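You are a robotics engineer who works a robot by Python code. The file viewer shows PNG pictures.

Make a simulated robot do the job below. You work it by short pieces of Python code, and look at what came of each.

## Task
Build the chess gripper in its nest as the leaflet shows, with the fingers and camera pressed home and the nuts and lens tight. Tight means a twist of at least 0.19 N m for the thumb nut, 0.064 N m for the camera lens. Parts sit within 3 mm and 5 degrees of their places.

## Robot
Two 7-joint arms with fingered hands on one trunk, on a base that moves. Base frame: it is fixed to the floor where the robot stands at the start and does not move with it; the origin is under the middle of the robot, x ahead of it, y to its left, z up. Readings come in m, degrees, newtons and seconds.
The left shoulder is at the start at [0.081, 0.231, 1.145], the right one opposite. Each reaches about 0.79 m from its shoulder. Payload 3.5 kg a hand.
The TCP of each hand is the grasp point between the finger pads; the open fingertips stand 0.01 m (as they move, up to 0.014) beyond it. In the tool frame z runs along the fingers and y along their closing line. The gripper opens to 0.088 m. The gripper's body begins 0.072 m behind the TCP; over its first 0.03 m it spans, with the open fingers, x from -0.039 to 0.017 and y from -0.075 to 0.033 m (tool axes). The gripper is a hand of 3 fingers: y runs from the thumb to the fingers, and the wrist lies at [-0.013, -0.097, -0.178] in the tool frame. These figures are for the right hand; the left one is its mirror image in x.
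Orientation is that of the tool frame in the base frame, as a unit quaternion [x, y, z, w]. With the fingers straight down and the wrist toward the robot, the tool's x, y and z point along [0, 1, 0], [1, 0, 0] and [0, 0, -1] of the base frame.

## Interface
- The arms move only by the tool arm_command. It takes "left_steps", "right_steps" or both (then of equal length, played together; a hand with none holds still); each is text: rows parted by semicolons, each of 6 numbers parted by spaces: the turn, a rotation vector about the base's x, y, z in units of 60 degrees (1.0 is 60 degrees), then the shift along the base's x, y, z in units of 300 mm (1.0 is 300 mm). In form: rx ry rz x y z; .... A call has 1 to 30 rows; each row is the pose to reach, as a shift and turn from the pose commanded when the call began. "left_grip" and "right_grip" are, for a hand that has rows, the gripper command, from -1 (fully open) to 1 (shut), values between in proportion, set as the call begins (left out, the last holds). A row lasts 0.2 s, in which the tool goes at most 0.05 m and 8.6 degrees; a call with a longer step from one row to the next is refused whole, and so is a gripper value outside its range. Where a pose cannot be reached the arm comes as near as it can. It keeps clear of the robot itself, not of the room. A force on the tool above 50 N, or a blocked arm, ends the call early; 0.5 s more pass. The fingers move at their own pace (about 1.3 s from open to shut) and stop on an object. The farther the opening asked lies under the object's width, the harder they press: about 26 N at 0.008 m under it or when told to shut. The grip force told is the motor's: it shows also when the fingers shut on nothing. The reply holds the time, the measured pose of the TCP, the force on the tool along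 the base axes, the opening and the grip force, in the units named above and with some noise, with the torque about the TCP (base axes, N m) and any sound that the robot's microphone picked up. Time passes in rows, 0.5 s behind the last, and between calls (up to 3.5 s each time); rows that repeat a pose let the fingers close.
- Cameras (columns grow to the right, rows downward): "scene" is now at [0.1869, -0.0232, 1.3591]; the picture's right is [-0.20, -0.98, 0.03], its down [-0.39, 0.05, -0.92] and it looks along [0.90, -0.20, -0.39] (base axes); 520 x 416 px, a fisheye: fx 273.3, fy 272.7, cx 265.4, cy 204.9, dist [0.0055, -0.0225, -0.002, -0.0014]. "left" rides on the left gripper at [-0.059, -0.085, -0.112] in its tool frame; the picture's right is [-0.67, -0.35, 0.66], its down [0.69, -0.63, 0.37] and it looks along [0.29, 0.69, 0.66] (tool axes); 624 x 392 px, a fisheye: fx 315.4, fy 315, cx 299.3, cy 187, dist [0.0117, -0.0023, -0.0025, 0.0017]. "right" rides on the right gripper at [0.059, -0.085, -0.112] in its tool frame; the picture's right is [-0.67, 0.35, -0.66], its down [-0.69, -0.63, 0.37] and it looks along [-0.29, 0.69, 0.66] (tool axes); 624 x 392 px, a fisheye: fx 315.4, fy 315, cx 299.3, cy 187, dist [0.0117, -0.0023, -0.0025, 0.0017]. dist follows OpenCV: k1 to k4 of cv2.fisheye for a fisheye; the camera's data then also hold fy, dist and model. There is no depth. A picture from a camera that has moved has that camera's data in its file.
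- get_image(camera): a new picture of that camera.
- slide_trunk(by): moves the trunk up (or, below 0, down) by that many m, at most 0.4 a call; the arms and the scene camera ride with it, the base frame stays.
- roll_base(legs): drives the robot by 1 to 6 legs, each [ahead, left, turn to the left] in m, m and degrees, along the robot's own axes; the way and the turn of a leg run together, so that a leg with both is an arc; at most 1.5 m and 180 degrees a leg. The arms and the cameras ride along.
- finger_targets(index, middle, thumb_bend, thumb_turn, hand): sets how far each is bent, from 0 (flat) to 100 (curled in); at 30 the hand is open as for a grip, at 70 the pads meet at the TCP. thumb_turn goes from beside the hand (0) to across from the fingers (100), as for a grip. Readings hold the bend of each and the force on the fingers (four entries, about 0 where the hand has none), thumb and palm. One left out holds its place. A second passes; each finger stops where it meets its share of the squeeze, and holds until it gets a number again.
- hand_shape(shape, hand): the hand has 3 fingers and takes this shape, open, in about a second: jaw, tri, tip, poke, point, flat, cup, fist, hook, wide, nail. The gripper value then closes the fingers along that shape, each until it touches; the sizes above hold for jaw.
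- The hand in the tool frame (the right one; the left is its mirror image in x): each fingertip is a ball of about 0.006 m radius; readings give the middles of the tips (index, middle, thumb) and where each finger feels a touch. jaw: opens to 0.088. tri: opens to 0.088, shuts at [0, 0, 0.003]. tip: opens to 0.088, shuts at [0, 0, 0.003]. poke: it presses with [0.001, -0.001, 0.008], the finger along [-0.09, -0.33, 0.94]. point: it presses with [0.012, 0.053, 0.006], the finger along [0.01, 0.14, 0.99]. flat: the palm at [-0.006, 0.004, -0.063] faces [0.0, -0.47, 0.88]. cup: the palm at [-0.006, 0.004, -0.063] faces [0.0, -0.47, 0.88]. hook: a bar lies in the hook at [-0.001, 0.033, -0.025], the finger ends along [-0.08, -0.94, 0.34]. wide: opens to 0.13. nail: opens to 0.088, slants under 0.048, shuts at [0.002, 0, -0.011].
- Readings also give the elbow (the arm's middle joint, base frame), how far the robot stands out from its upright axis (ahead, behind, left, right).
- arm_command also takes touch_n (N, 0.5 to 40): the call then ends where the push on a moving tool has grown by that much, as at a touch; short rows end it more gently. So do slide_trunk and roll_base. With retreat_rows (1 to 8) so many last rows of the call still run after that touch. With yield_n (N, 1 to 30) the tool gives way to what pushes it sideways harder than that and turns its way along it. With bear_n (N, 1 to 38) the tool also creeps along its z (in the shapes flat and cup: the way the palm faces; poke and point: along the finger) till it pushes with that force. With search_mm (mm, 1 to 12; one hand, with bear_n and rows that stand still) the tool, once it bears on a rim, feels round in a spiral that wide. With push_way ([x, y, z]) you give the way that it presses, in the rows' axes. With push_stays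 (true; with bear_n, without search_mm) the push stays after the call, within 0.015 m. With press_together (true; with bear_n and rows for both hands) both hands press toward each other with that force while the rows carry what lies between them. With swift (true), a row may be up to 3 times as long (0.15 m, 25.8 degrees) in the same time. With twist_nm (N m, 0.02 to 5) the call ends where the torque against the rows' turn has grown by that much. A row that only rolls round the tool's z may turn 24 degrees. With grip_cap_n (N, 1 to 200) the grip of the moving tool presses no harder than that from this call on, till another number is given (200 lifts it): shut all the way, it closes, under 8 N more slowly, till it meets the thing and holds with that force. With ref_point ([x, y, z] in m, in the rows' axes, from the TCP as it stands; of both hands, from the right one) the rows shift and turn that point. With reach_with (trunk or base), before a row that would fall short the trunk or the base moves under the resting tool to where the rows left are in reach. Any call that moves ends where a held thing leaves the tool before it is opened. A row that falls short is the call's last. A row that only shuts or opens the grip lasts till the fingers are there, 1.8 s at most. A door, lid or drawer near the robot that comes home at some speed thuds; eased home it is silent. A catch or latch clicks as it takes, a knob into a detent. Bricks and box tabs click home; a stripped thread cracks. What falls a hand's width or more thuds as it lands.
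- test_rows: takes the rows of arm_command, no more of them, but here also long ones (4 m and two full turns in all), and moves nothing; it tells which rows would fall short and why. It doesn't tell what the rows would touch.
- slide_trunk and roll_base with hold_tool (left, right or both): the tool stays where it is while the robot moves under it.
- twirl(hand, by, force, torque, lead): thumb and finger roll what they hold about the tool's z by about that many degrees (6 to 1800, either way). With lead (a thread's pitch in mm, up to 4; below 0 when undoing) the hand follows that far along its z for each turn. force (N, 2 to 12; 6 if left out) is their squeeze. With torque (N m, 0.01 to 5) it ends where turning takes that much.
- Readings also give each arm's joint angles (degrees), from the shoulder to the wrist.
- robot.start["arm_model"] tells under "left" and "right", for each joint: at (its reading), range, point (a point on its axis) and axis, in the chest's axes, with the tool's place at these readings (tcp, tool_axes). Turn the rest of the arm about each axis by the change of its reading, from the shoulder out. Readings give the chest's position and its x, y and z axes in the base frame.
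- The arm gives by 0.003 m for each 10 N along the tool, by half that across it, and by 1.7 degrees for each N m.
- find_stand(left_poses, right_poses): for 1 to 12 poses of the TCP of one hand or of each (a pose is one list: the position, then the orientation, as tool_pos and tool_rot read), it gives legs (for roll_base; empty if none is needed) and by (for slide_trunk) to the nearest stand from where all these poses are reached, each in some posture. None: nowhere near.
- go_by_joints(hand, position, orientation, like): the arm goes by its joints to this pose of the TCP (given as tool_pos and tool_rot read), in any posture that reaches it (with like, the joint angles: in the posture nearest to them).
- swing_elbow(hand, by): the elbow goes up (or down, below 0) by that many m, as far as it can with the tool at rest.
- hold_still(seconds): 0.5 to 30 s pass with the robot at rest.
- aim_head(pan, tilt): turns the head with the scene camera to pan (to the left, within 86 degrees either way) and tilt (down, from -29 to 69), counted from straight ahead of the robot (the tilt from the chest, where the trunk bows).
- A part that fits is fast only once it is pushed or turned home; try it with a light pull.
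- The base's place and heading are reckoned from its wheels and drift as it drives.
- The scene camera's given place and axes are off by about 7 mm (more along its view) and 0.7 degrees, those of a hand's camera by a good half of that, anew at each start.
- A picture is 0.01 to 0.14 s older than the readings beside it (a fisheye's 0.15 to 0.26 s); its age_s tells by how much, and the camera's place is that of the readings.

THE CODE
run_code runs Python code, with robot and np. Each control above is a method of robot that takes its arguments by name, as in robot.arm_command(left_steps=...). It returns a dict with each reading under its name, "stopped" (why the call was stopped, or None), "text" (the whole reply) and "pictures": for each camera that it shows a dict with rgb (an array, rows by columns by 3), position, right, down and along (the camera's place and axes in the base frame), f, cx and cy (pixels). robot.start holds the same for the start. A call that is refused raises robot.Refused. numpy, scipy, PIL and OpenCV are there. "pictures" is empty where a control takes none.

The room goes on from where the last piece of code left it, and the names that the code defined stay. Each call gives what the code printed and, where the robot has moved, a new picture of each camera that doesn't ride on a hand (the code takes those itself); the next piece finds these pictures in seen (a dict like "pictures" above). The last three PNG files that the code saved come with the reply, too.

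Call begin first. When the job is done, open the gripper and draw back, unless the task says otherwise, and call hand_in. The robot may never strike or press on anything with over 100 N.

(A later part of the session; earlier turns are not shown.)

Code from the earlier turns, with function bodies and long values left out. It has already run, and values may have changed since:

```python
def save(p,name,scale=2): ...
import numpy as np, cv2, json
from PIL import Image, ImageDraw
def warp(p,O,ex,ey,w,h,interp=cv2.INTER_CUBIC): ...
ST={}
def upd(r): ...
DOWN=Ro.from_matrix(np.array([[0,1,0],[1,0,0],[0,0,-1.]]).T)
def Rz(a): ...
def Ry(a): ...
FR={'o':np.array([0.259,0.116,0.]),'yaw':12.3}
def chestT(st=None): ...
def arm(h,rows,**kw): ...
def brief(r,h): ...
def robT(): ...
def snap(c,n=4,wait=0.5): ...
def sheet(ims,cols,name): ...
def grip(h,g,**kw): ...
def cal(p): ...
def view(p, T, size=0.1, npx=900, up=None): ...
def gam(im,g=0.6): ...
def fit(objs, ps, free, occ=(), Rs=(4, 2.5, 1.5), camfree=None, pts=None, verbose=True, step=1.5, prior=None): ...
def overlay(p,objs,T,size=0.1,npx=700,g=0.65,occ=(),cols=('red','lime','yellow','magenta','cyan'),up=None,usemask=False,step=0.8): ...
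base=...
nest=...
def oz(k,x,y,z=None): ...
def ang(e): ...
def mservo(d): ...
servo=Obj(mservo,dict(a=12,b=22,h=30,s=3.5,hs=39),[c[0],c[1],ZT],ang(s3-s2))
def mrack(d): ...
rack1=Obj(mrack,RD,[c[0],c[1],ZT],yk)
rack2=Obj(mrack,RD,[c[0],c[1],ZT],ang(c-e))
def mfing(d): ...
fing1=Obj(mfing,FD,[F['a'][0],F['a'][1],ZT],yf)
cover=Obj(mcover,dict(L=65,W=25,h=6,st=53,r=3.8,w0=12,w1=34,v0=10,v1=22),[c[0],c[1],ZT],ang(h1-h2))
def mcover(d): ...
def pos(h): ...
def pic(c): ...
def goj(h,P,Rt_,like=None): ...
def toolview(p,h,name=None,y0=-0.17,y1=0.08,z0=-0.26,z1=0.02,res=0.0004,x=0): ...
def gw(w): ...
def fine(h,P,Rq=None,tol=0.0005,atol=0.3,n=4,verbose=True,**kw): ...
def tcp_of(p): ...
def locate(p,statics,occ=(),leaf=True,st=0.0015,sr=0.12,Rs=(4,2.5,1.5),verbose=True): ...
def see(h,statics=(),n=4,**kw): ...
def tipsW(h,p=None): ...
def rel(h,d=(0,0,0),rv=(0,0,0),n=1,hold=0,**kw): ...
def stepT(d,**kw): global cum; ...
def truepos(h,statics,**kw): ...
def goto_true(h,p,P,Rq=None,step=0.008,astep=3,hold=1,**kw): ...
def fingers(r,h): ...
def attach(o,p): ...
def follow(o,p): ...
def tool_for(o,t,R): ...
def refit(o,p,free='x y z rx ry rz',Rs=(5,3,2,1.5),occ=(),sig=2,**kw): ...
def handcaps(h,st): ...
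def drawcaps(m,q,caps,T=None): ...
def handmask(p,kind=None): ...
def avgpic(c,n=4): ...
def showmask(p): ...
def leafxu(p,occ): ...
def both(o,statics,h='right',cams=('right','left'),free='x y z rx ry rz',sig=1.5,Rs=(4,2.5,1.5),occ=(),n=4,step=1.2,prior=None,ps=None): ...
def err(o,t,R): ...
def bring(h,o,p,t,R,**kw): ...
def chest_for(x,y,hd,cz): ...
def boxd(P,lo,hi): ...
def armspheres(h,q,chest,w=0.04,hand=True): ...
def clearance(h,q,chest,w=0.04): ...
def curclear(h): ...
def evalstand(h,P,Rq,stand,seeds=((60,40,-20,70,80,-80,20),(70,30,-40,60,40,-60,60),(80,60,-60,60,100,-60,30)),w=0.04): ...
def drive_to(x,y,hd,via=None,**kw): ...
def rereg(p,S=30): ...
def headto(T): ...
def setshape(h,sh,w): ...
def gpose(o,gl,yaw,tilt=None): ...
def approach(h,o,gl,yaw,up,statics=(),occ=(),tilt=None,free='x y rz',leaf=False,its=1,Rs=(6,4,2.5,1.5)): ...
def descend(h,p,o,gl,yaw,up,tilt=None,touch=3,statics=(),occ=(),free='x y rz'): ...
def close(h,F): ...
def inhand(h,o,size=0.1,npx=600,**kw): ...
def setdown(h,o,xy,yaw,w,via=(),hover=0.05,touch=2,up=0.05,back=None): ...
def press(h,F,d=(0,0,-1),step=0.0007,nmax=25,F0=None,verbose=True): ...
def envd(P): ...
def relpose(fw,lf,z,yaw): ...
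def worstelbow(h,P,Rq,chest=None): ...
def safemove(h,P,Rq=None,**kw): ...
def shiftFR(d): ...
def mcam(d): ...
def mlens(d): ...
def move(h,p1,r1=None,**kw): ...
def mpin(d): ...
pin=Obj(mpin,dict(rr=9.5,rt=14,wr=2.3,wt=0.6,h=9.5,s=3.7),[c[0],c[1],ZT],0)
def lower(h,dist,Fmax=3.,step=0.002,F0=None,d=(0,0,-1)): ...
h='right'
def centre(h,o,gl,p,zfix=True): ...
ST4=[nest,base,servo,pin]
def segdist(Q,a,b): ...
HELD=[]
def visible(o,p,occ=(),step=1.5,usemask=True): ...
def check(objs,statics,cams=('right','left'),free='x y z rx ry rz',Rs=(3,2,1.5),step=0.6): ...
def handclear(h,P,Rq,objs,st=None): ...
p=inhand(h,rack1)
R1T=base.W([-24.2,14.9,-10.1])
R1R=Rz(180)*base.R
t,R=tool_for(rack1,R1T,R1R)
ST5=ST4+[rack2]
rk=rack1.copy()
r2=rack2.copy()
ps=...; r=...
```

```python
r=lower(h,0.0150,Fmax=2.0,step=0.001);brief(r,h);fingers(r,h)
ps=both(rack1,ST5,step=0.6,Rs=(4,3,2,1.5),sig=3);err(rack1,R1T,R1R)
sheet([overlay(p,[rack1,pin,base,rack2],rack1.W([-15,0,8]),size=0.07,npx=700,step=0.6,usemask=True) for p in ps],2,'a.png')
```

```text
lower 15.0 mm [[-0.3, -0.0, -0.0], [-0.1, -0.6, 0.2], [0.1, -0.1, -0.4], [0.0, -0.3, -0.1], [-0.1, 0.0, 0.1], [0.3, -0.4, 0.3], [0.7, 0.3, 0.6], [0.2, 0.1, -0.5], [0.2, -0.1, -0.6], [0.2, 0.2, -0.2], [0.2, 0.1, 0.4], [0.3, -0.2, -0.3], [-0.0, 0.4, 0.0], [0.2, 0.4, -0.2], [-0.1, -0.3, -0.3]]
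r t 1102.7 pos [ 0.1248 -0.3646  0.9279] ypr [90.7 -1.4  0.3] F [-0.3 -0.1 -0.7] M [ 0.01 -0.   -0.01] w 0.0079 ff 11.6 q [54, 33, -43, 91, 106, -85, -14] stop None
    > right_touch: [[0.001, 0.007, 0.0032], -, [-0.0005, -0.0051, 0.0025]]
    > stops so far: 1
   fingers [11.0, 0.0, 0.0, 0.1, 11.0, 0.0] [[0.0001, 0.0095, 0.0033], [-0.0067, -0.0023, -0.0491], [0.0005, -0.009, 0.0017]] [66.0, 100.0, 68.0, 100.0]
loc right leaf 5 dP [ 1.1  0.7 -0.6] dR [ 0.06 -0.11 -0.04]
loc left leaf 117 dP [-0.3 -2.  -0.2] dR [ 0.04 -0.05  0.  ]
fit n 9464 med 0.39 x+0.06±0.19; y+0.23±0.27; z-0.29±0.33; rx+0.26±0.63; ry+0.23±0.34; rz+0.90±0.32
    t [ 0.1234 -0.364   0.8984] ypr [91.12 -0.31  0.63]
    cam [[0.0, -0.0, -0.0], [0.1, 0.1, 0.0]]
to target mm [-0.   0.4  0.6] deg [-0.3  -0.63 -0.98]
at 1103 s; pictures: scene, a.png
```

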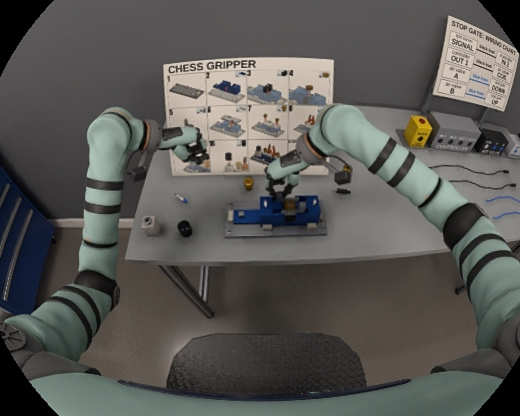

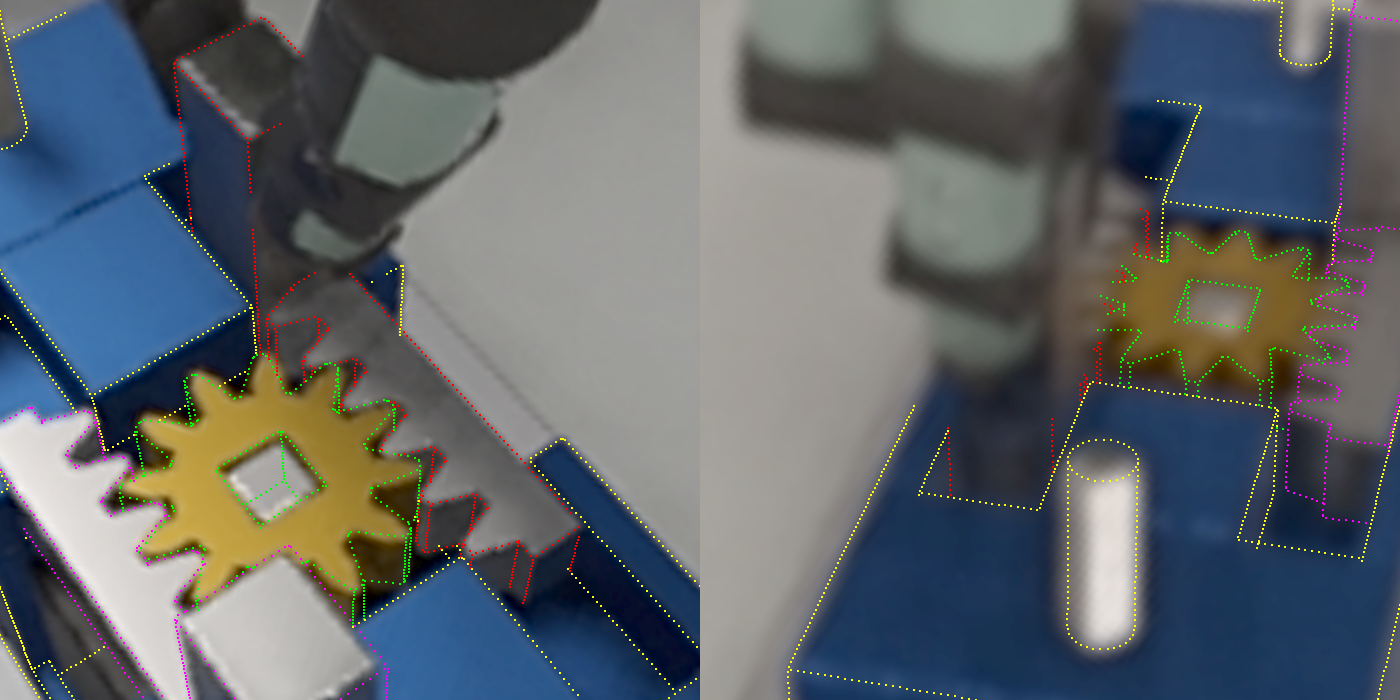

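```python
r=lower(h,0.002,Fmax=1.8,step=0.0005)
r=grip(h,gw(0.024),grip_cap_n=200);brief(r,h);HELD[:]=[]
r=rel(h,[0,0,0.045],n=9,touch_n=4);brief(r,h)
for o in (rack1,rack2): o.d=dict(o.d);o.d.update(a=5.8,b=4.85,h=33.8)
ps=check([rack1,rack2,pin],[nest,base,servo]);print(base.L(rack1.t),base.L(rack2.t),base.L(pin.t))
sheet([overlay(p,[rack1,rack2,pin],base.W([0,0,8]),size=0.10,npx=700,step=0.6,occ=[base]) for p in ps]+[gam(view(p,base.W([0,0,8]),0.10,700)) for p in ps],2,'a.png')
```

```text
lower 1.5 mm [[0.2, 0.4, -0.6], [0.2, 0.1, 0.2], [0.5, -0.0, 3.0]]
r t 1107.6 pos [ 0.1243 -0.3658  0.9267] ypr [90.7 -1.4  0.3] F [0.  0.1 0.9] M [ 0.01 -0.    0.02] w 0.0228 ff 0.1 q [54, 33, -44, 90, 106, -85, -14] stop None
    > stops so far: 1
r t 1109.8 pos [ 0.1242 -0.3668  0.9718] ypr [90.7 -1.4  0.3] F [-0.2  0.   0.8] M [ 0.02  0.01 -0.01] w 0.0228 ff 0.0 q [58, 35, -43, 93, 111, -87, -9] stop None
    > stops so far: 1
loc right leaf 17 dP [ 0.1 -0.1 -1.1] dR [ 0.   -0.1  -0.03]
loc left leaf 117 dP [-0.3 -1.9 -0.1] dR [ 0.05 -0.04  0.01]
fit n 11019 med 0.36 x-0.02±0.15; y-0.64±0.12; z+0.87±0.15; rx-0.53±0.29; ry-0.95±0.32; rz-0.36±0.22; x-0.18±0.09; y-0.09±0.09; z+0.32±0.15; rx-0.52±0.18; ry-0.33±0.21; rz-0.14±0.16; x-0.05±0.13; y-0.47±0.13; z+0.50±0.13; rx-1.95±0.65; ry+0.12±0.76; rz-2.60±0.27
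    t [ 0.1234 -0.3647  0.8993] ypr [90.77  0.24 -0.31]
    t [ 0.094  -0.4124  0.8995] ypr [-88.9   -0.7   -0.14]
    t [ 0.1084 -0.3884  0.8996] ypr [-91.9   -1.95  -0.1 ]
    cam [[-0.0, -0.1, -0.0], [0.1, 0.1, 0.1]]
[-23.1655  14.8771  -9.8669] [ 24.4389 -14.6644  -9.6887] [ 0.4796 -0.1159 -9.5466]
at 1111 s; pictures: scene, a.png
```

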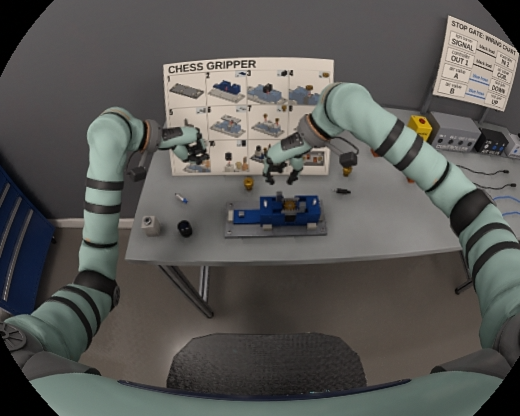

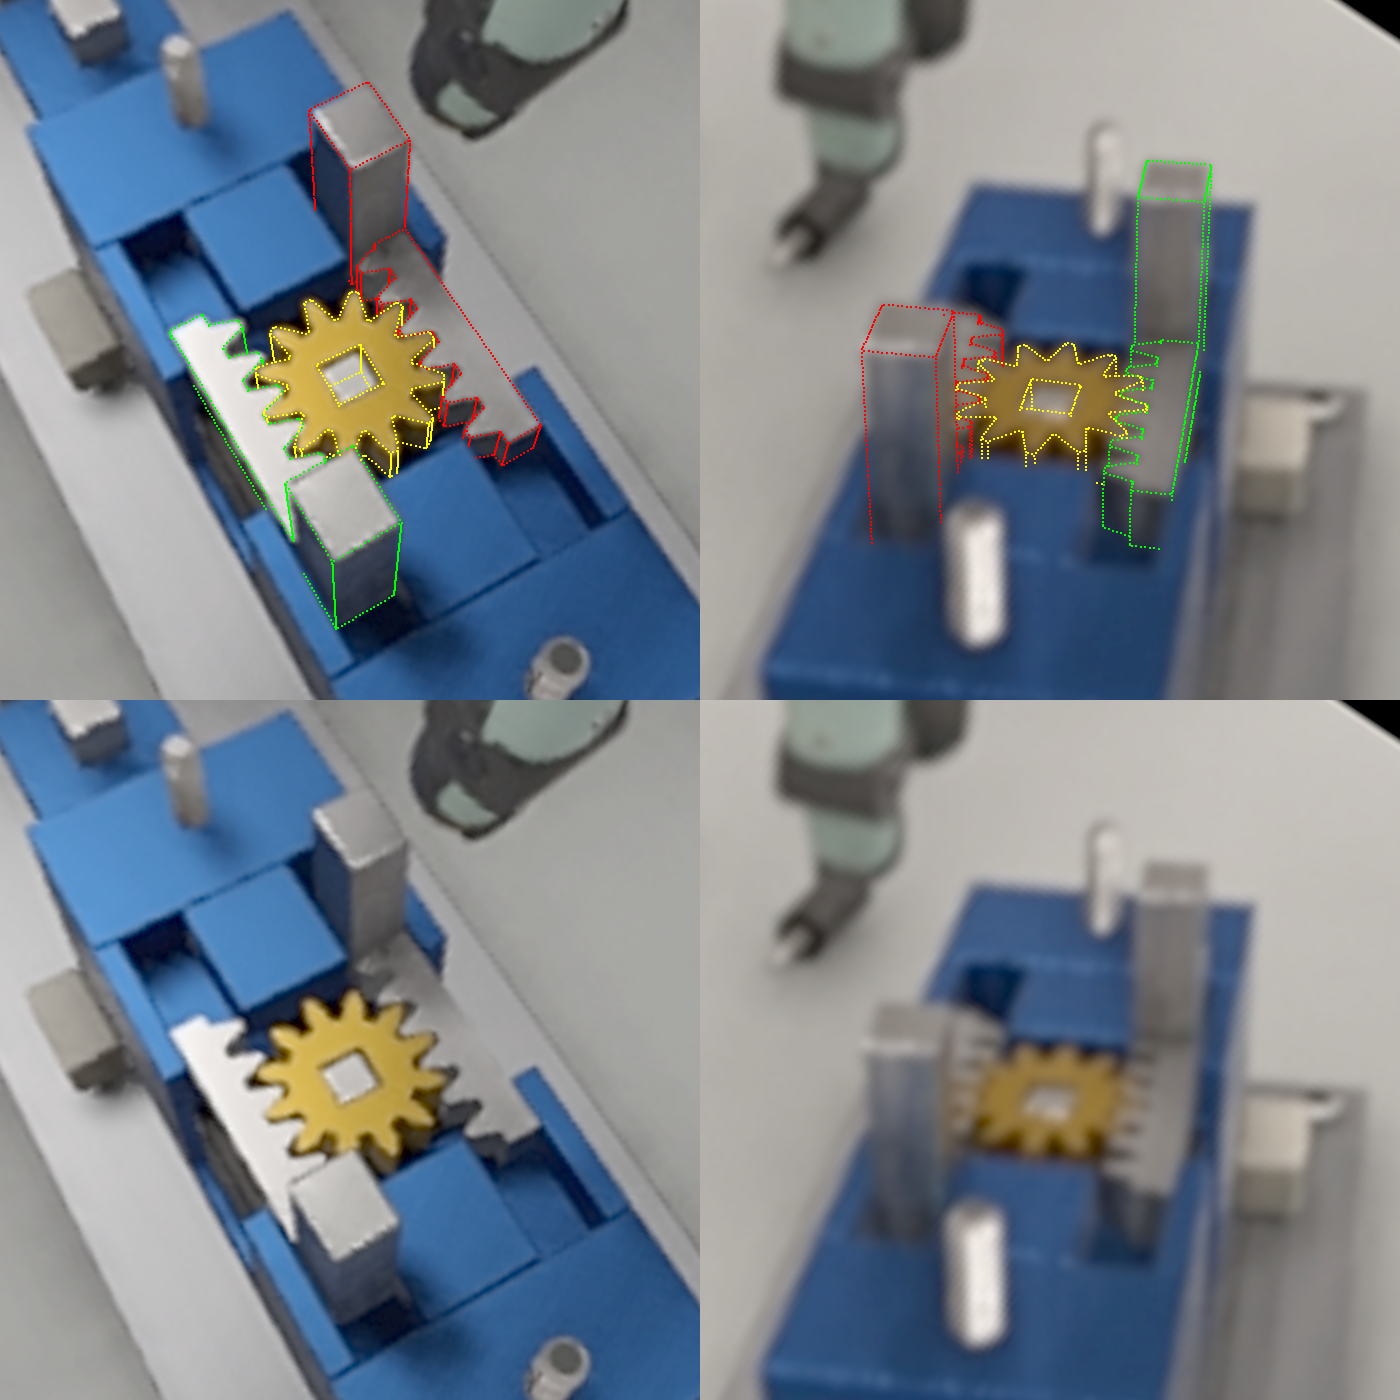

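```python
print(cover,cover.d,robT(),[ (j['range']) for j in robot.start['arm_model']['right']['joints']] if 'joints' in robot.start['arm_model']['right'] else robot.start['arm_model']['right'].keys())
```

```text
t [ 0.48   -0.6148  0.8504] ypr [-79.84   0.     0.  ] {'L': 65, 'W': 25, 'h': 6, 'st': 53, 'r': 3.6, 'w0': 13, 'w1': 35, 'v0': 9.5, 'v1': 21.3} [-0.3463 -0.3296 -0.4396] dict_keys(['at', 'range', 'point', 'axis', 'slides', 'tcp', 'tool_axes'])
at 1111 s; pictures: none, as the robot has not moved
```

```python
print(robot.start['arm_model']['right']['range'])
Gc,Rc_=cover.W([0,0,9.5]),Rz(cover.ypr()[0]+90)*Ry(-1)*DOWN
Gp,Rp=base.W([0,0,9.5]),Rz(0.14)*DOWN
for st_ in [(-0.235,-0.66,40,1.18),(-0.235,-0.55,20,1.18),(-0.235,-0.5,15,1.18),(-0.235,-0.5,25,1.18),(-0.235,-0.45,10,1.18),(-0.235,-0.45,20,1.18),(-0.235,-0.4,10,1.18),(-0.235,-0.4,0,1.18),(-0.235,-0.33,0,1.18),(-0.235,-0.45,10,1.13)]:
    ch=chest_for(*st_)
    a=evalstand('right',Gc,Rc_,st_,w=0.06);b=evalstand('right',Gp,Rp,st_,w=0.05)
    print(st_,'d %.3f'%worstelbow('right',Gc,Rc_,ch)[1],a and (round(a[0],2),a[1].tolist(),a[2][0]),'|',b and (round(b[0],2),b[1].tolist(),b[2][0]))
```

```text
[[-66.0, 170.0], [-23.0, 147.0], [-147.0, 147.0], [2.0, 144.0], [-164.0, 164.0], [-164.0, 164.0], [-172.0, 172.0]]
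(-0.235, -0.66, 40, 1.18) d 0.486 (2, [35.0, 53.0, -23.0, 83.0, 53.0, -82.0, 76.0], (0.054, 'wall', 'knuckle')) | (np.float64(1.08), [128.0, 12.0, -125.0, 102.0, 110.0, -73.0, 170.0], (0.112, 'leaf', 'knuckle'))
(-0.235, -0.55, 20, 1.18) d 0.530 (2, [49.0, 39.0, -28.0, 69.0, 51.0, -75.0, 55.0], (0.054, 'wall', 'knuckle')) | (np.float64(1.08), [137.0, 4.0, -124.0, 111.0, 98.0, -64.0, 170.0], (0.112, 'leaf', 'knuckle'))
(-0.235, -0.5, 15, 1.18) d 0.540 (2, [51.0, 37.0, -27.0, 65.0, 53.0, -71.0, 47.0], (0.054, 'wall', 'knuckle')) | None
(-0.235, -0.5, 25, 1.18) d 0.502 (2, [38.0, 52.0, -24.0, 78.0, 57.0, -72.0, 55.0], (0.054, 'wall', 'knuckle')) | (np.float64(1.27), [13.0, -16.0, -37.0, 125.0, 15.0, -150.0, 99.0], (0.045, 'table', 'upper'))
(-0.235, -0.45, 10, 1.18) d 0.555 (2, [54.0, 35.0, -27.0, 58.0, 56.0, -67.0, 37.0], (0.054, 'wall', 'knuckle')) | None
(-0.235, -0.45, 20, 1.18) d 0.517 (2, [42.0, 51.0, -27.0, 73.0, 60.0, -68.0, 47.0], (0.054, 'wall', 'knuckle')) | (np.float64(1.36), [12.0, -11.0, -39.0, 131.0, 24.0, -155.0, 101.0], (0.042, 'table', 'upper'))
(-0.235, -0.4, 10, 1.18) d 0.554 (2, [51.0, 40.0, -26.0, 58.0, 60.0, -65.0, 31.0], (0.054, 'wall', 'knuckle')) | None
(-0.235, -0.4, 0, 1.18) d 0.594 (2, [66.0, 24.0, -30.0, 35.0, 60.0, -57.0, 18.0], (0.054, 'wall', 'knuckle')) | (np.float64(1.44), [72.0, 25.0, -77.0, 128.0, 87.0, -141.0, 161.0], (0.112, 'leaf', 'knuckle'))
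(-0.235, -0.33, 0, 1.18) d 0.598 (2, [66.0, 27.0, -21.0, 29.0, 63.0, -57.0, 4.0], (0.054, 'wall', 'knuckle')) | (np.float64(1.24), [58.0, 36.0, -68.0, 138.0, 83.0, -144.0, 151.0], (0.112, 'leaf', 'knuckle'))
(-0.235, -0.45, 10, 1.13) d 0.527 (2, [55.0, 40.0, -24.0, 71.0, 60.0, -79.0, 45.0], (0.054, 'wall', 'knuckle')) | None
at 1111 s; pictures: none, as the robot has not moved
```

```python
STAND0=robT().copy();FR0={k:np.copy(v) for k,v in FR.items()}
move('left',[0.10,-0.12,1.04],Rz(-50)*Ry(-15)*DOWN,step=0.02,astep=4,quiet=True)
move('left',[0.03,0.0,1.04],Rz(-35)*Ry(-15)*DOWN,step=0.02,astep=4,quiet=True)
move(h,[0.11,-0.42,1.0],Rz(80)*DOWN,step=0.02,astep=4,quiet=True)
r=move(h,[0.06,-0.66,1.0],Rz(5)*DOWN,step=0.02,astep=4)
setshape(h,'jaw',0.062)
print(chestT()[0])
r=drive_to(-0.242,-0.36,12)
print(chestT()[0],pos('right'),pos('left'),curclear('right'),curclear('left'))
```

```text
r t 1120.3 pos [ 0.0612 -0.6605  0.999 ] ypr [ 4.8 -0.1 -0.2] F [ 0.   0.2 -0.1] M [0.01 0.03 0.01] w 0.0228 ff 0.0 q [16, 89, -16, 131, 77, -70, 69] stop None
    > stops so far: 1
   err mm [ 1.2 -0.5 -1. ] deg 0.29
[-0.348  -0.3291  1.2064]
drove [-0.239 -0.36  12.16 ] None ['stops so far: 1']
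[-0.243  -0.3616  1.2067] [ 0.2289 -0.5944  0.9999] [0.0515 0.04   1.0375] [(0.081, 'leaf', 'knuckle'), (0.132, 'rib', 'knuckle'), (0.204, 'table', 'palm')] [(0.244, 'table', 'fore'), (0.258, 'rib', 'knuckle'), (0.28, 'leaf', 'knuckle')]
at 1125 s; pictures: scene
```

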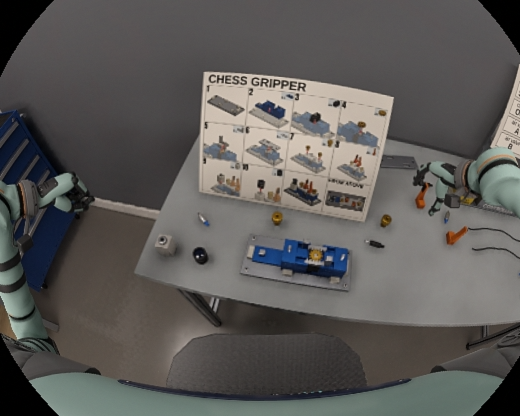

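```python
p=cal(snap('right'));rereg(p,S=30)
p=cal(snap('right'));q=locate(p,[])
r=upd(robot.slide_trunk(by=-0.03));print(r['stopped'],chestT()[0],pos('right'),pos('left'))
safemove(h,[0.26,-0.61,1.0],Rz(10)*DOWN)
safemove(h,[0.44,-0.62,0.985],Rz(10)*DOWN)
safemove(h,Gc+[0,0,0.05],Rc_)
p=cal(snap(h));save(p,'b.png',2)
sheet([overlay(p,[cover],cover.t,size=0.16,npx=1000)],1,'a.png')
```

```text
loc n 51 med 0.02 rot [ 0.05 -0.1   0.05] t [ 0.6 -0.3 -0.6]
rereg dyaw 0.05 shift [ 0.7 -0.2  0. ] robot [-0.238 -0.361 12.206]
loc right leaf 51 dP [-0.3  0.1 -0.3] dR [ 0.01 -0.05 -0.01]
None [-0.2327 -0.36    1.1753] [ 0.229  -0.5943  0.9695] [0.0526 0.0407 1.0073]
right [ 0.259 -0.61   1.   ] q [ 27.  98. -23. 129.  83. -69.  76.] elbow [-0.02 -0.86  1.21] worst (0.076, 'leaf', 'knuckle')
right [ 0.442 -0.62   0.985] q [ 53.  67. -33.  83.  83. -77.  47.] elbow [ 0.09 -0.78  1.12] worst (0.054, 'leaf', 'cam')
right [ 0.48  -0.614  0.911] q [ 53.  57. -35.  67.  74. -66.  36.] elbow [ 0.11 -0.74  1.09] worst (0.043, 'leaf', 'cam')
at 1139 s; pictures: scene, b.png, a.png
```

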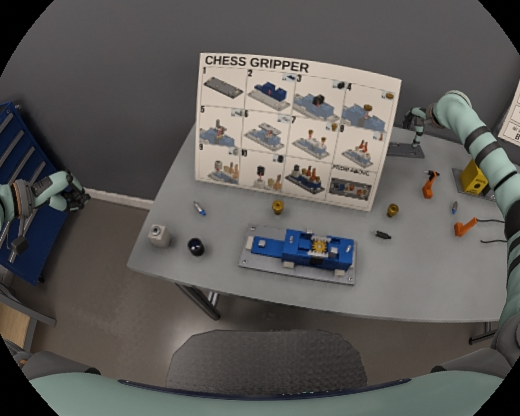

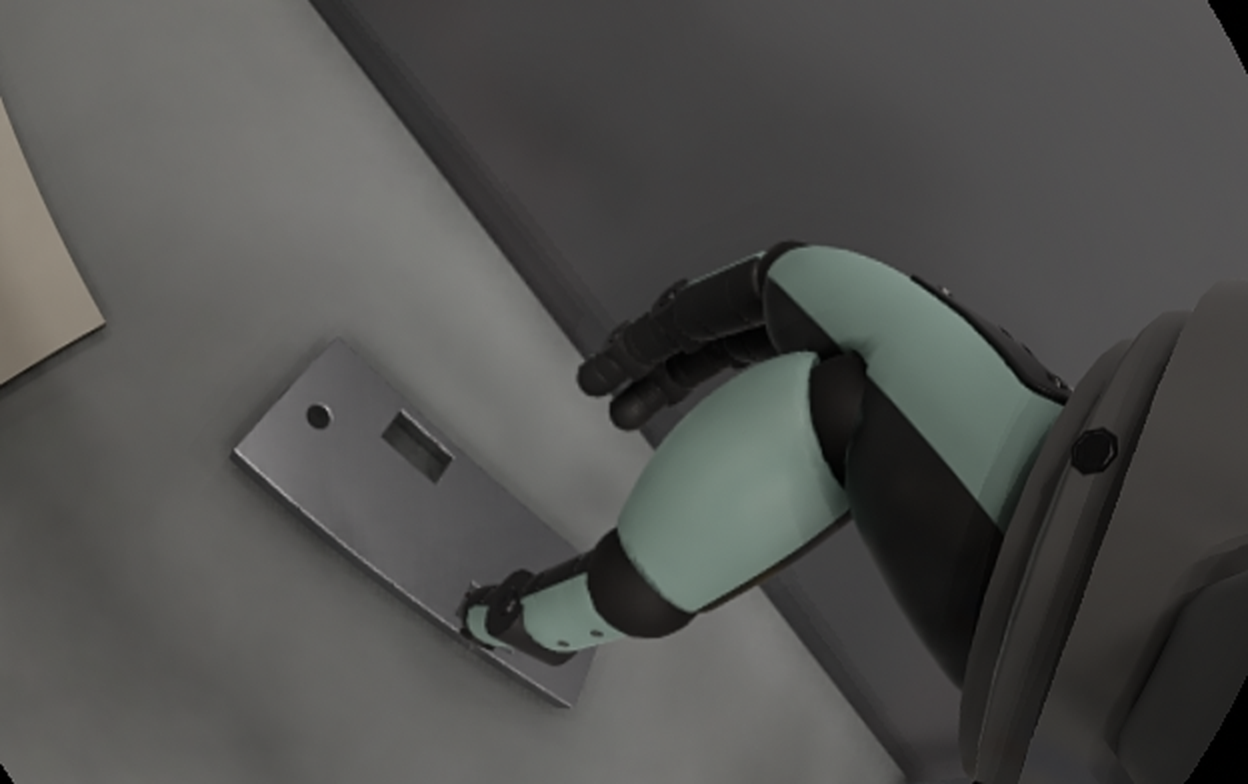

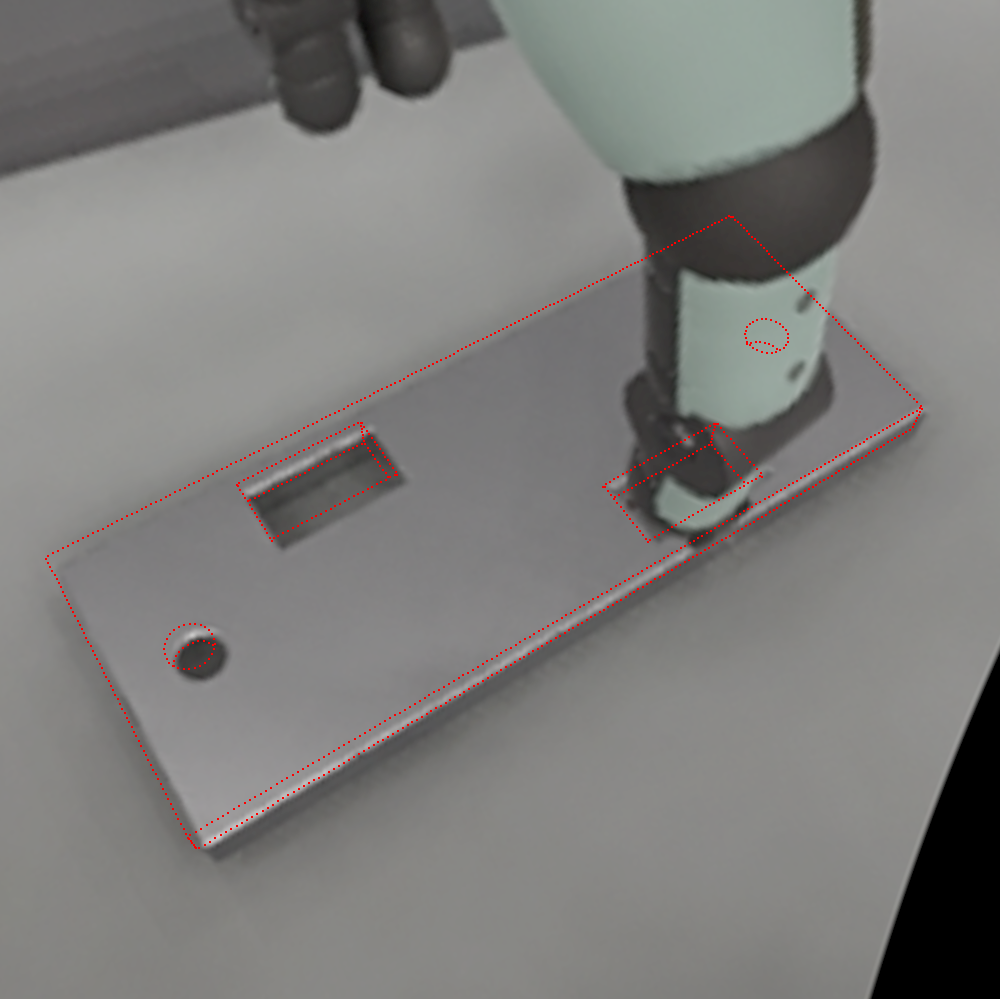

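```python
def plan(p,o,z,x0,x1,y0,y1,res=0.1,grid=10,g=0.7,draw=True):
    # rectified view in the object's frame (mm); x to the right, y up
    w=int((x1-x0)/res);hh=int((y1-y0)/res)
    im=Image.fromarray(warp(p,o.W([x0,y1,z]),o.R.apply([res/1000,0,0]),o.R.apply([0,-res/1000,0]),w,hh,cv2.INTER_CUBIC));im=gam(im,g)
    d=ImageDraw.Draw(im,'RGBA')
    if grid:
        for x in np.arange(np.ceil(x0/grid)*grid,x1,grid): u=(x-x0)/res;d.line([u,0,u,hh],fill=(255,0,0,50));d.text((u+2,2),'%g'%x,fill=(255,255,0))
        for y in np.arange(np.ceil(y0/grid)*grid,y1,grid): v=(y1-y)/res;d.line([0,v,w,v],fill=(255,0,0,50));d.text((2,v-11),'%g'%y,fill=(255,255,0))
    im.px=lambda x,y:((x-x0)/res,(y1-y)/res);im.dr=d;return im
def drawcover(im,d):
    def rect(a,b,c,e): im.dr.line([im.px(a,c),im.px(b,c),im.px(b,e),im.px(a,e),im.px(a,c)],fill=(0,255,0,160))
    rect(-d['L'],d['L'],-d['W'],d['W'])
    for g in(1,-1):
        rect(g*d['w0'],g*d['w1'],-g*d['v0'],-g*d['v1']);im.dr.ellipse([im.px(g*d['st']-d['r'],d['r']),im.px(g*d['st']+d['r'],-d['r'])],outline=(0,255,0,160))
    return im
p=cal(snap(h,8))
drawcover(plan(p,cover,6,-72,72,-34,34),cover.d).save('a.png')
```

```text
at 1139 s; pictures: scene, a.png
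```

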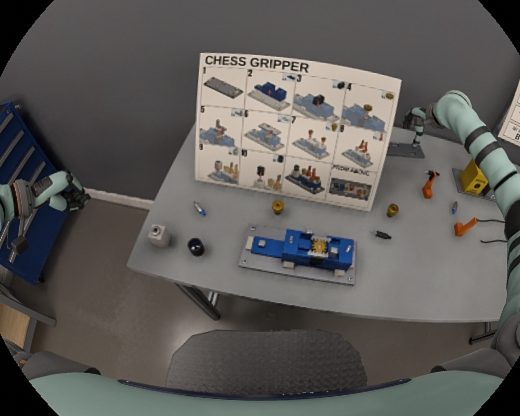

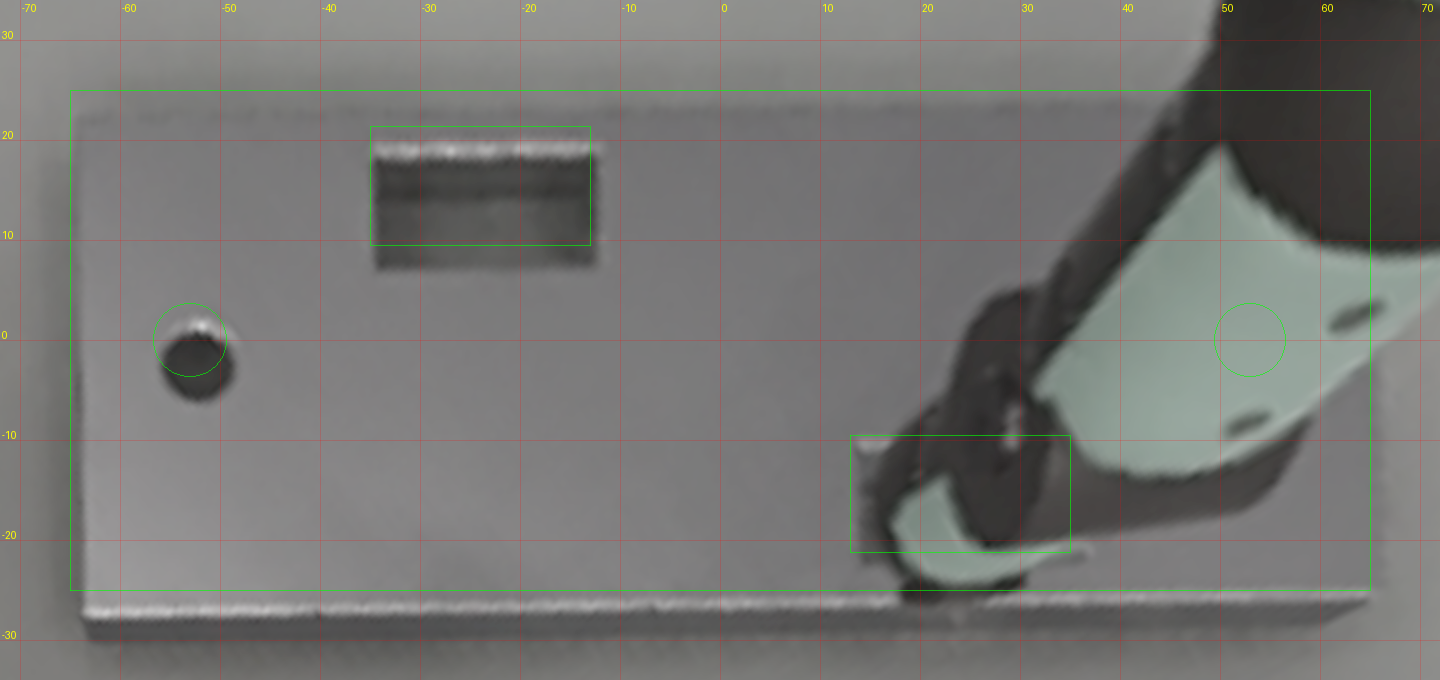

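```python
cover.t=cover.W([0.9,-1.6,0]);cover.R=Rz(0.8)*cover.R
cover.d=dict(cover.d);cover.d.update(w0=13.1,w1=35.2,v0=9.2,v1=21.5)
print(ST['right_fingertips'])
Gc,Rc_=cover.W([-0.5,0,9.5]),Rz(cover.ypr()[0]+90)*Ry(-1)*DOWN
r=goto_true(h,p,Gc+[0,0,0.008],Rc_,step=0.006,touch_n=4);brief(r,h)
r=lower(h,0.012,Fmax=3.0,step=0.001);brief(r,h);fingers(r,h)
p=cal(snap(h,8));print('tips',np.round(cover.L(tipsW(h,p)),1).tolist())
im=drawcover(plan(p,cover,6,-72,72,-34,34),cover.d);im.save('a.png')
gam(view(p,cover.t,0.13,900)).save('b.png')
```

```text
[[0.0047, 0.037, 0.0038], [-0.0095, 0.0374, 0.004], [0.0001, -0.0379, 0.0032]]
r t 1141.2 pos [ 0.4786 -0.6143  0.8676] ypr [11.2 -1.   0.2] F [0.1 0.2 0.7] M [-0.02  0.01 -0.05] w 0.0637 ff 0.0 q [50, 53, -35, 62, 72, -59, 30] stop None
    > stops so far: 1
lower 10.0 mm [[0.3, 0.0, -0.1], [-0.5, 0.4, -0.3], [-0.2, 0.3, 0.2], [-0.2, 0.7, 0.1], [0.2, 0.6, -0.7], [-0.2, 0.6, -0.5], [-0.2, 0.3, 0.3], [0.1, 0.7, 0.2], [0.2, 0.5, 2.8], [0.3, 1.0, 3.1]]
r t 1148.9 pos [ 0.4787 -0.6139  0.8599] ypr [11.1 -0.9  0. ] F [0.3 0.4 3.3] M [-0.02  0.09 -0.02] w 0.0632 ff 0.0 q [50, 52, -35, 61, 71, -58, 30] stop None
    > right_touch: [-, -, [0.0027, -0.0416, 0.009]]
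    > stops so far: 1
   fingers [0.0, 0.2, 0.0, 0.0, 2.9, 0.0] [[0.0047, 0.037, 0.0038], [-0.0095, 0.0374, 0.004], [0.0001, -0.0379, 0.0032]] [41.0, 42.0, 41.0, 99.0]
tips [[-6.2, 38.5, 6.3], [8.0, 39.0, 6.1], [-1.4, -36.3, 5.7]]
at 1149 s; pictures: scene, a.png, b.png
```

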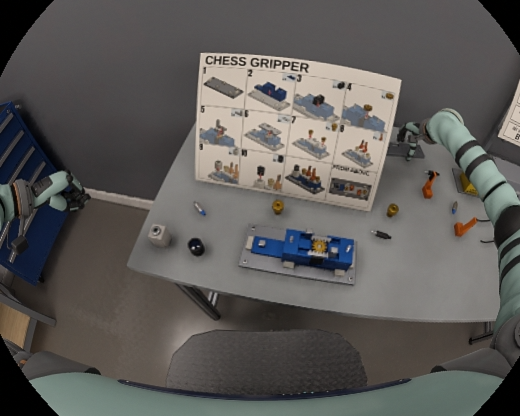

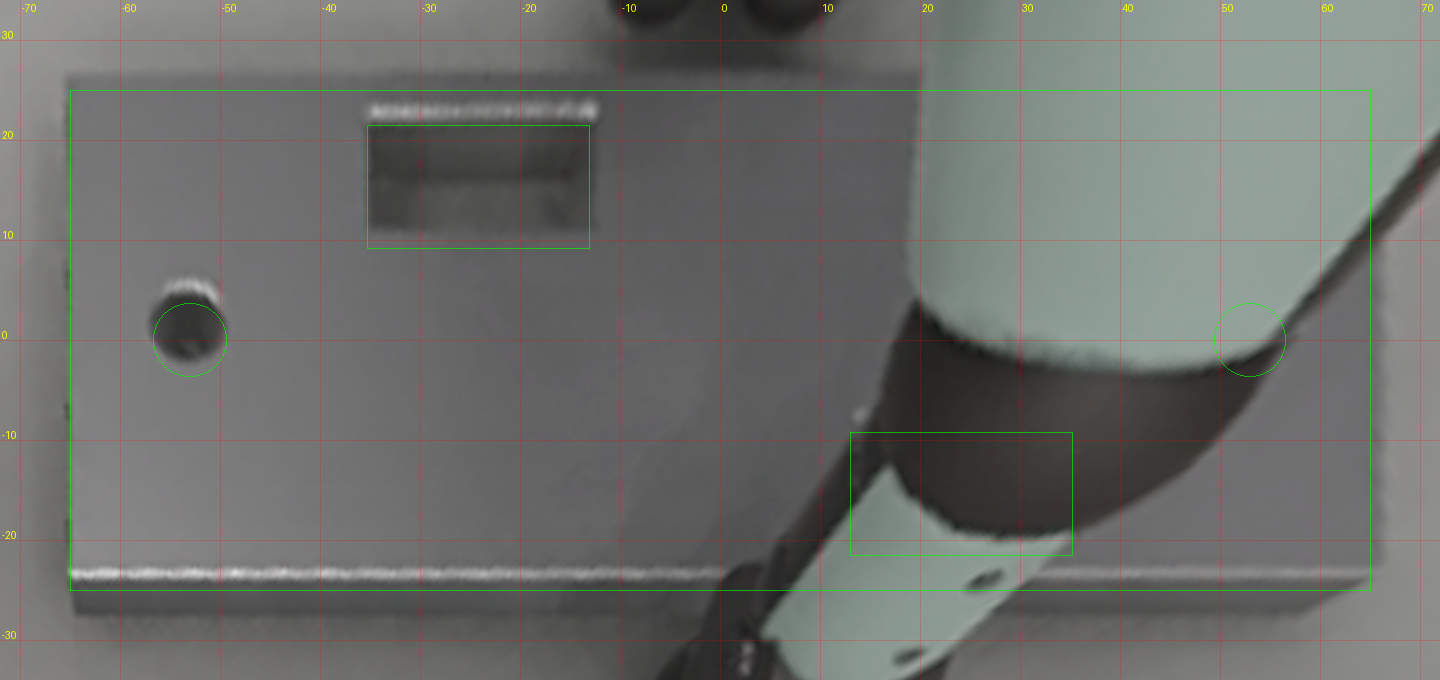

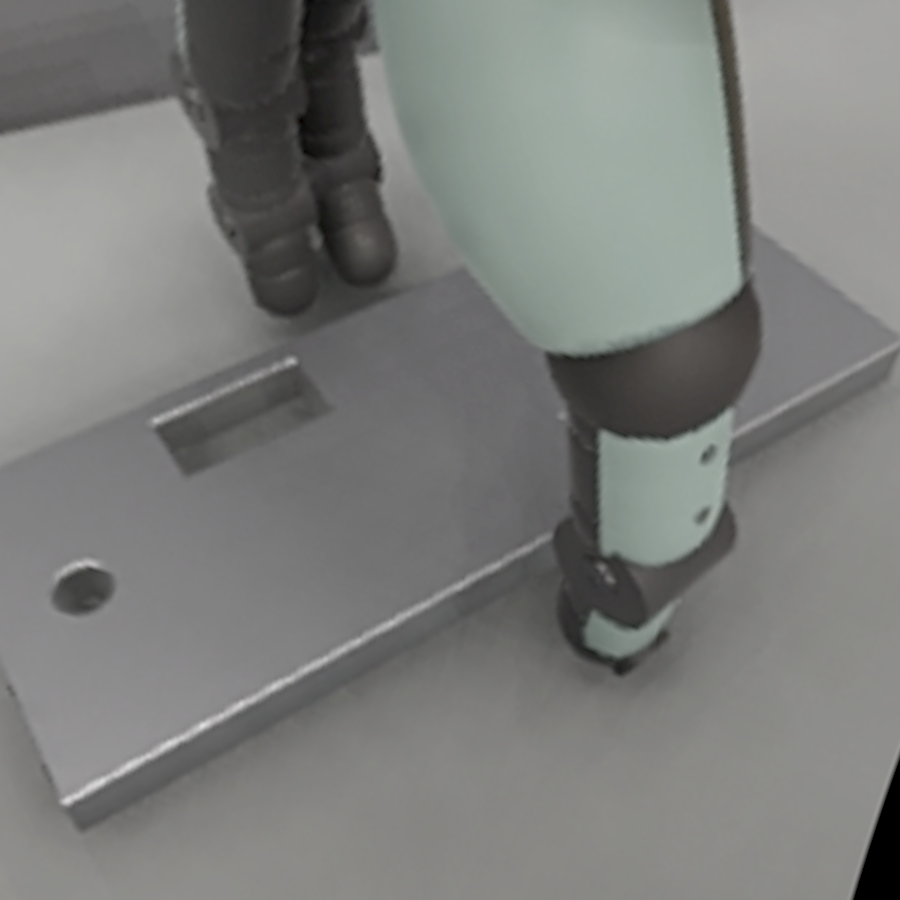

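```python
cover.t=cover.W([0.2,1.7,0])
rel(h,[0,0,-0.0003],rv=Rz(11).apply([0,0.5,0]),n=1,hold=2)
r=upd(robot.hold_still(seconds=0.6));brief(r,h);fingers(r,h)
r=arm(h,[np.zeros(6)]*6,grip=1,grip_cap_n=9,bear_n=3);brief(r,h);fingers(r,h)
p=cal(snap(h,8));print('tips',np.round(cover.L(tipsW(h,p)),1).tolist())
im=drawcover(plan(p,cover,6,-72,72,-34,34),cover.d);im.save('a.png')
```

```text
r t 1150.7 pos [ 0.4798 -0.6146  0.8598] ypr [11.1 -0.6 -0. ] F [-0.2 -0.6  3.9] M [-0.03 -0.08 -0.05] w 0.0631 ff 0.1 q [50, 52, -35, 61, 72, -59, 29] stop None
    > right_touch: [-, [-0.008, 0.0362, 0.0104], [0.0023, -0.0416, 0.0098]]
    > stops so far: 1
   fingers [0.0, 2.6, 0.0, 0.0, 1.3, 0.0] [[0.0047, 0.037, 0.0038], [-0.0092, 0.0375, 0.0022], [0.0001, -0.0379, 0.0032]] [41.0, 42.0, 41.0, 99.0]
r t 1152.4 pos [ 0.4794 -0.6145  0.86  ] ypr [11.1 -0.4  0.1] F [-0.2 -0.2  3. ] M [-0.03  0.1  -0.02] w 0.0454 ff 9.2 q [50, 52, -35, 61, 72, -59, 29] stop None
    > right_touch: [[0.0048, 0.0254, 0.0044], [-0.009, 0.024, 0.003], [0.0013, -0.0284, 0.0044]]
    > stops so far: 1
   fingers [4.7, 2.4, 0.0, 0.1, 9.9, 0.0] [[0.0053, 0.028, 0.0027], [-0.0088, 0.028, 0.0039], [-0.0007, -0.03, 0.0013]] [50.0, 50.0, 49.0, 100.0]
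tips [[-7.4, 26.2, 7.4], [6.4, 27.6, 5.9], [-2.1, -30.7, 6.4]]
at 1153 s; pictures: scene, a.png
```

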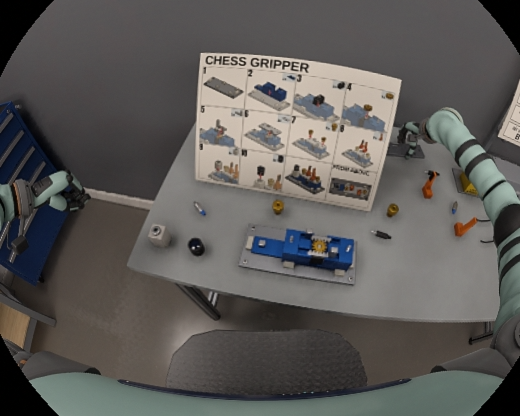

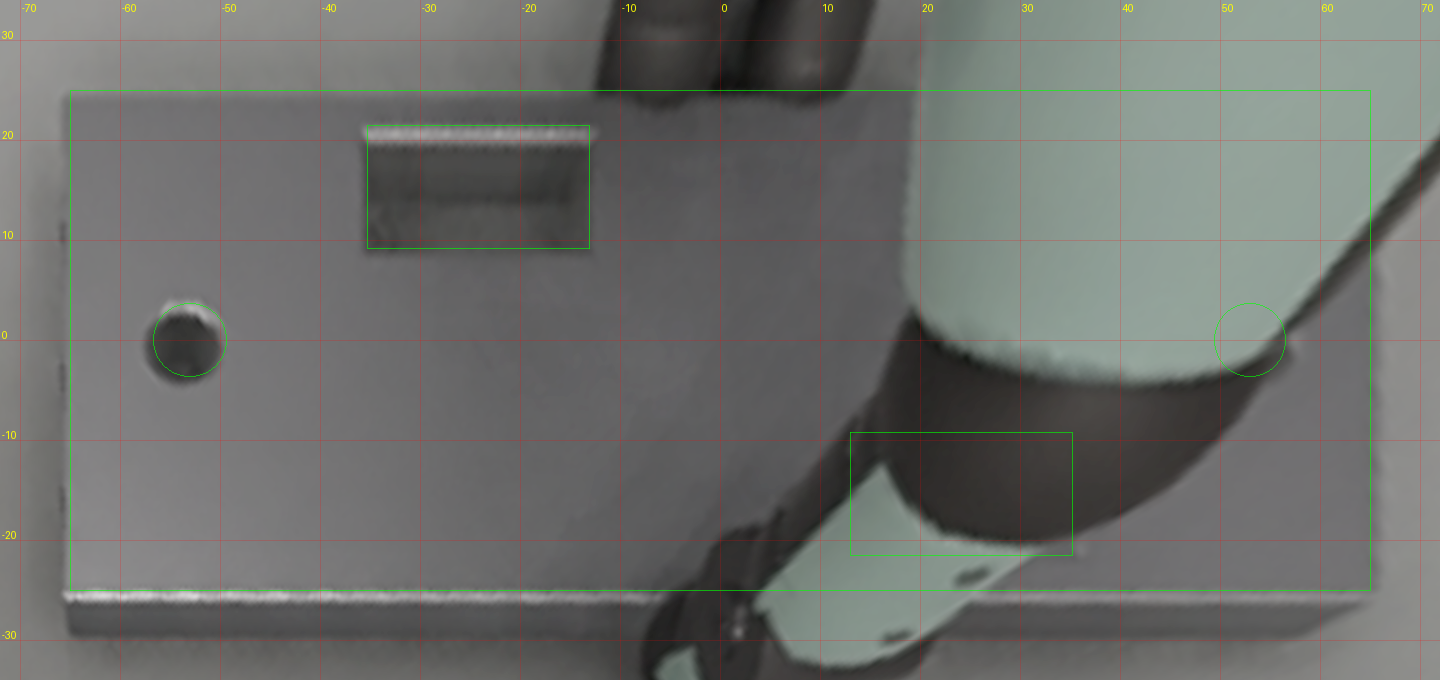

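```python
cover.t=cover.W([-0.2,-0.6,0]);attach(cover,p);pc0=p
r=rel(h,[0,0,0.005],n=5,hold=2);brief(r,h);fingers(r,h)
p=cal(snap(h,4));follow(cover,p);a=drawcover(plan(p,cover,6,-72,72,-34,34,res=0.125),cover.d)
r=upd(robot.hold_still(seconds=6));brief(r,h);fingers(r,h)
p=cal(snap(h,4));follow(cover,p);b=drawcover(plan(p,cover,6,-72,72,-34,34,res=0.125),cover.d)
sheet([a,b],1,'a.png')
```

```text
r t 1154.4 pos [ 0.4793 -0.6161  0.863 ] ypr [11.1 -0.4 -0. ] F [-0.2  0.1 -1.8] M [ 0.01 -0.   -0.02] w 0.0443 ff 9.0 q [50, 52, -35, 61, 72, -59, 30] stop None
    > right_touch: [[0.0045, 0.0244, 0.0029], [-0.0095, 0.0243, 0.0037], [-0.0006, -0.0262, 0.0031]]
    > stops so far: 1
   fingers [5.0, 3.0, 0.0, 0.1, 8.1, 0.0] [[0.005, 0.0266, 0.0024], [-0.0087, 0.0281, 0.004], [0.001, -0.0299, 0.003]] [51.0, 50.0, 49.0, 100.0]
r t 1160.9 pos [ 0.4793 -0.6161  0.8629] ypr [11.1 -0.4 -0. ] F [ 0.1 -0.  -1.3] M [ 0.06 -0.01 -0.03] w 0.0449 ff 8.6 q [50, 52, -35, 61, 72, -59, 30] stop None
    > right_touch: [[0.0047, 0.0237, 0.0026], [-0.0097, 0.0232, 0.0033], [0.0, -0.026, 0.0029]]
    > stops so far: 1
   fingers [4.6, 4.0, 0.1, 0.0, 8.6, 0.0] [[0.005, 0.0266, 0.0024], [-0.0086, 0.0267, 0.0032], [0.0001, -0.0313, 0.0025]] [51.0, 51.0, 49.0, 100.0]
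at 1161 s; pictures: scene, a.png
```

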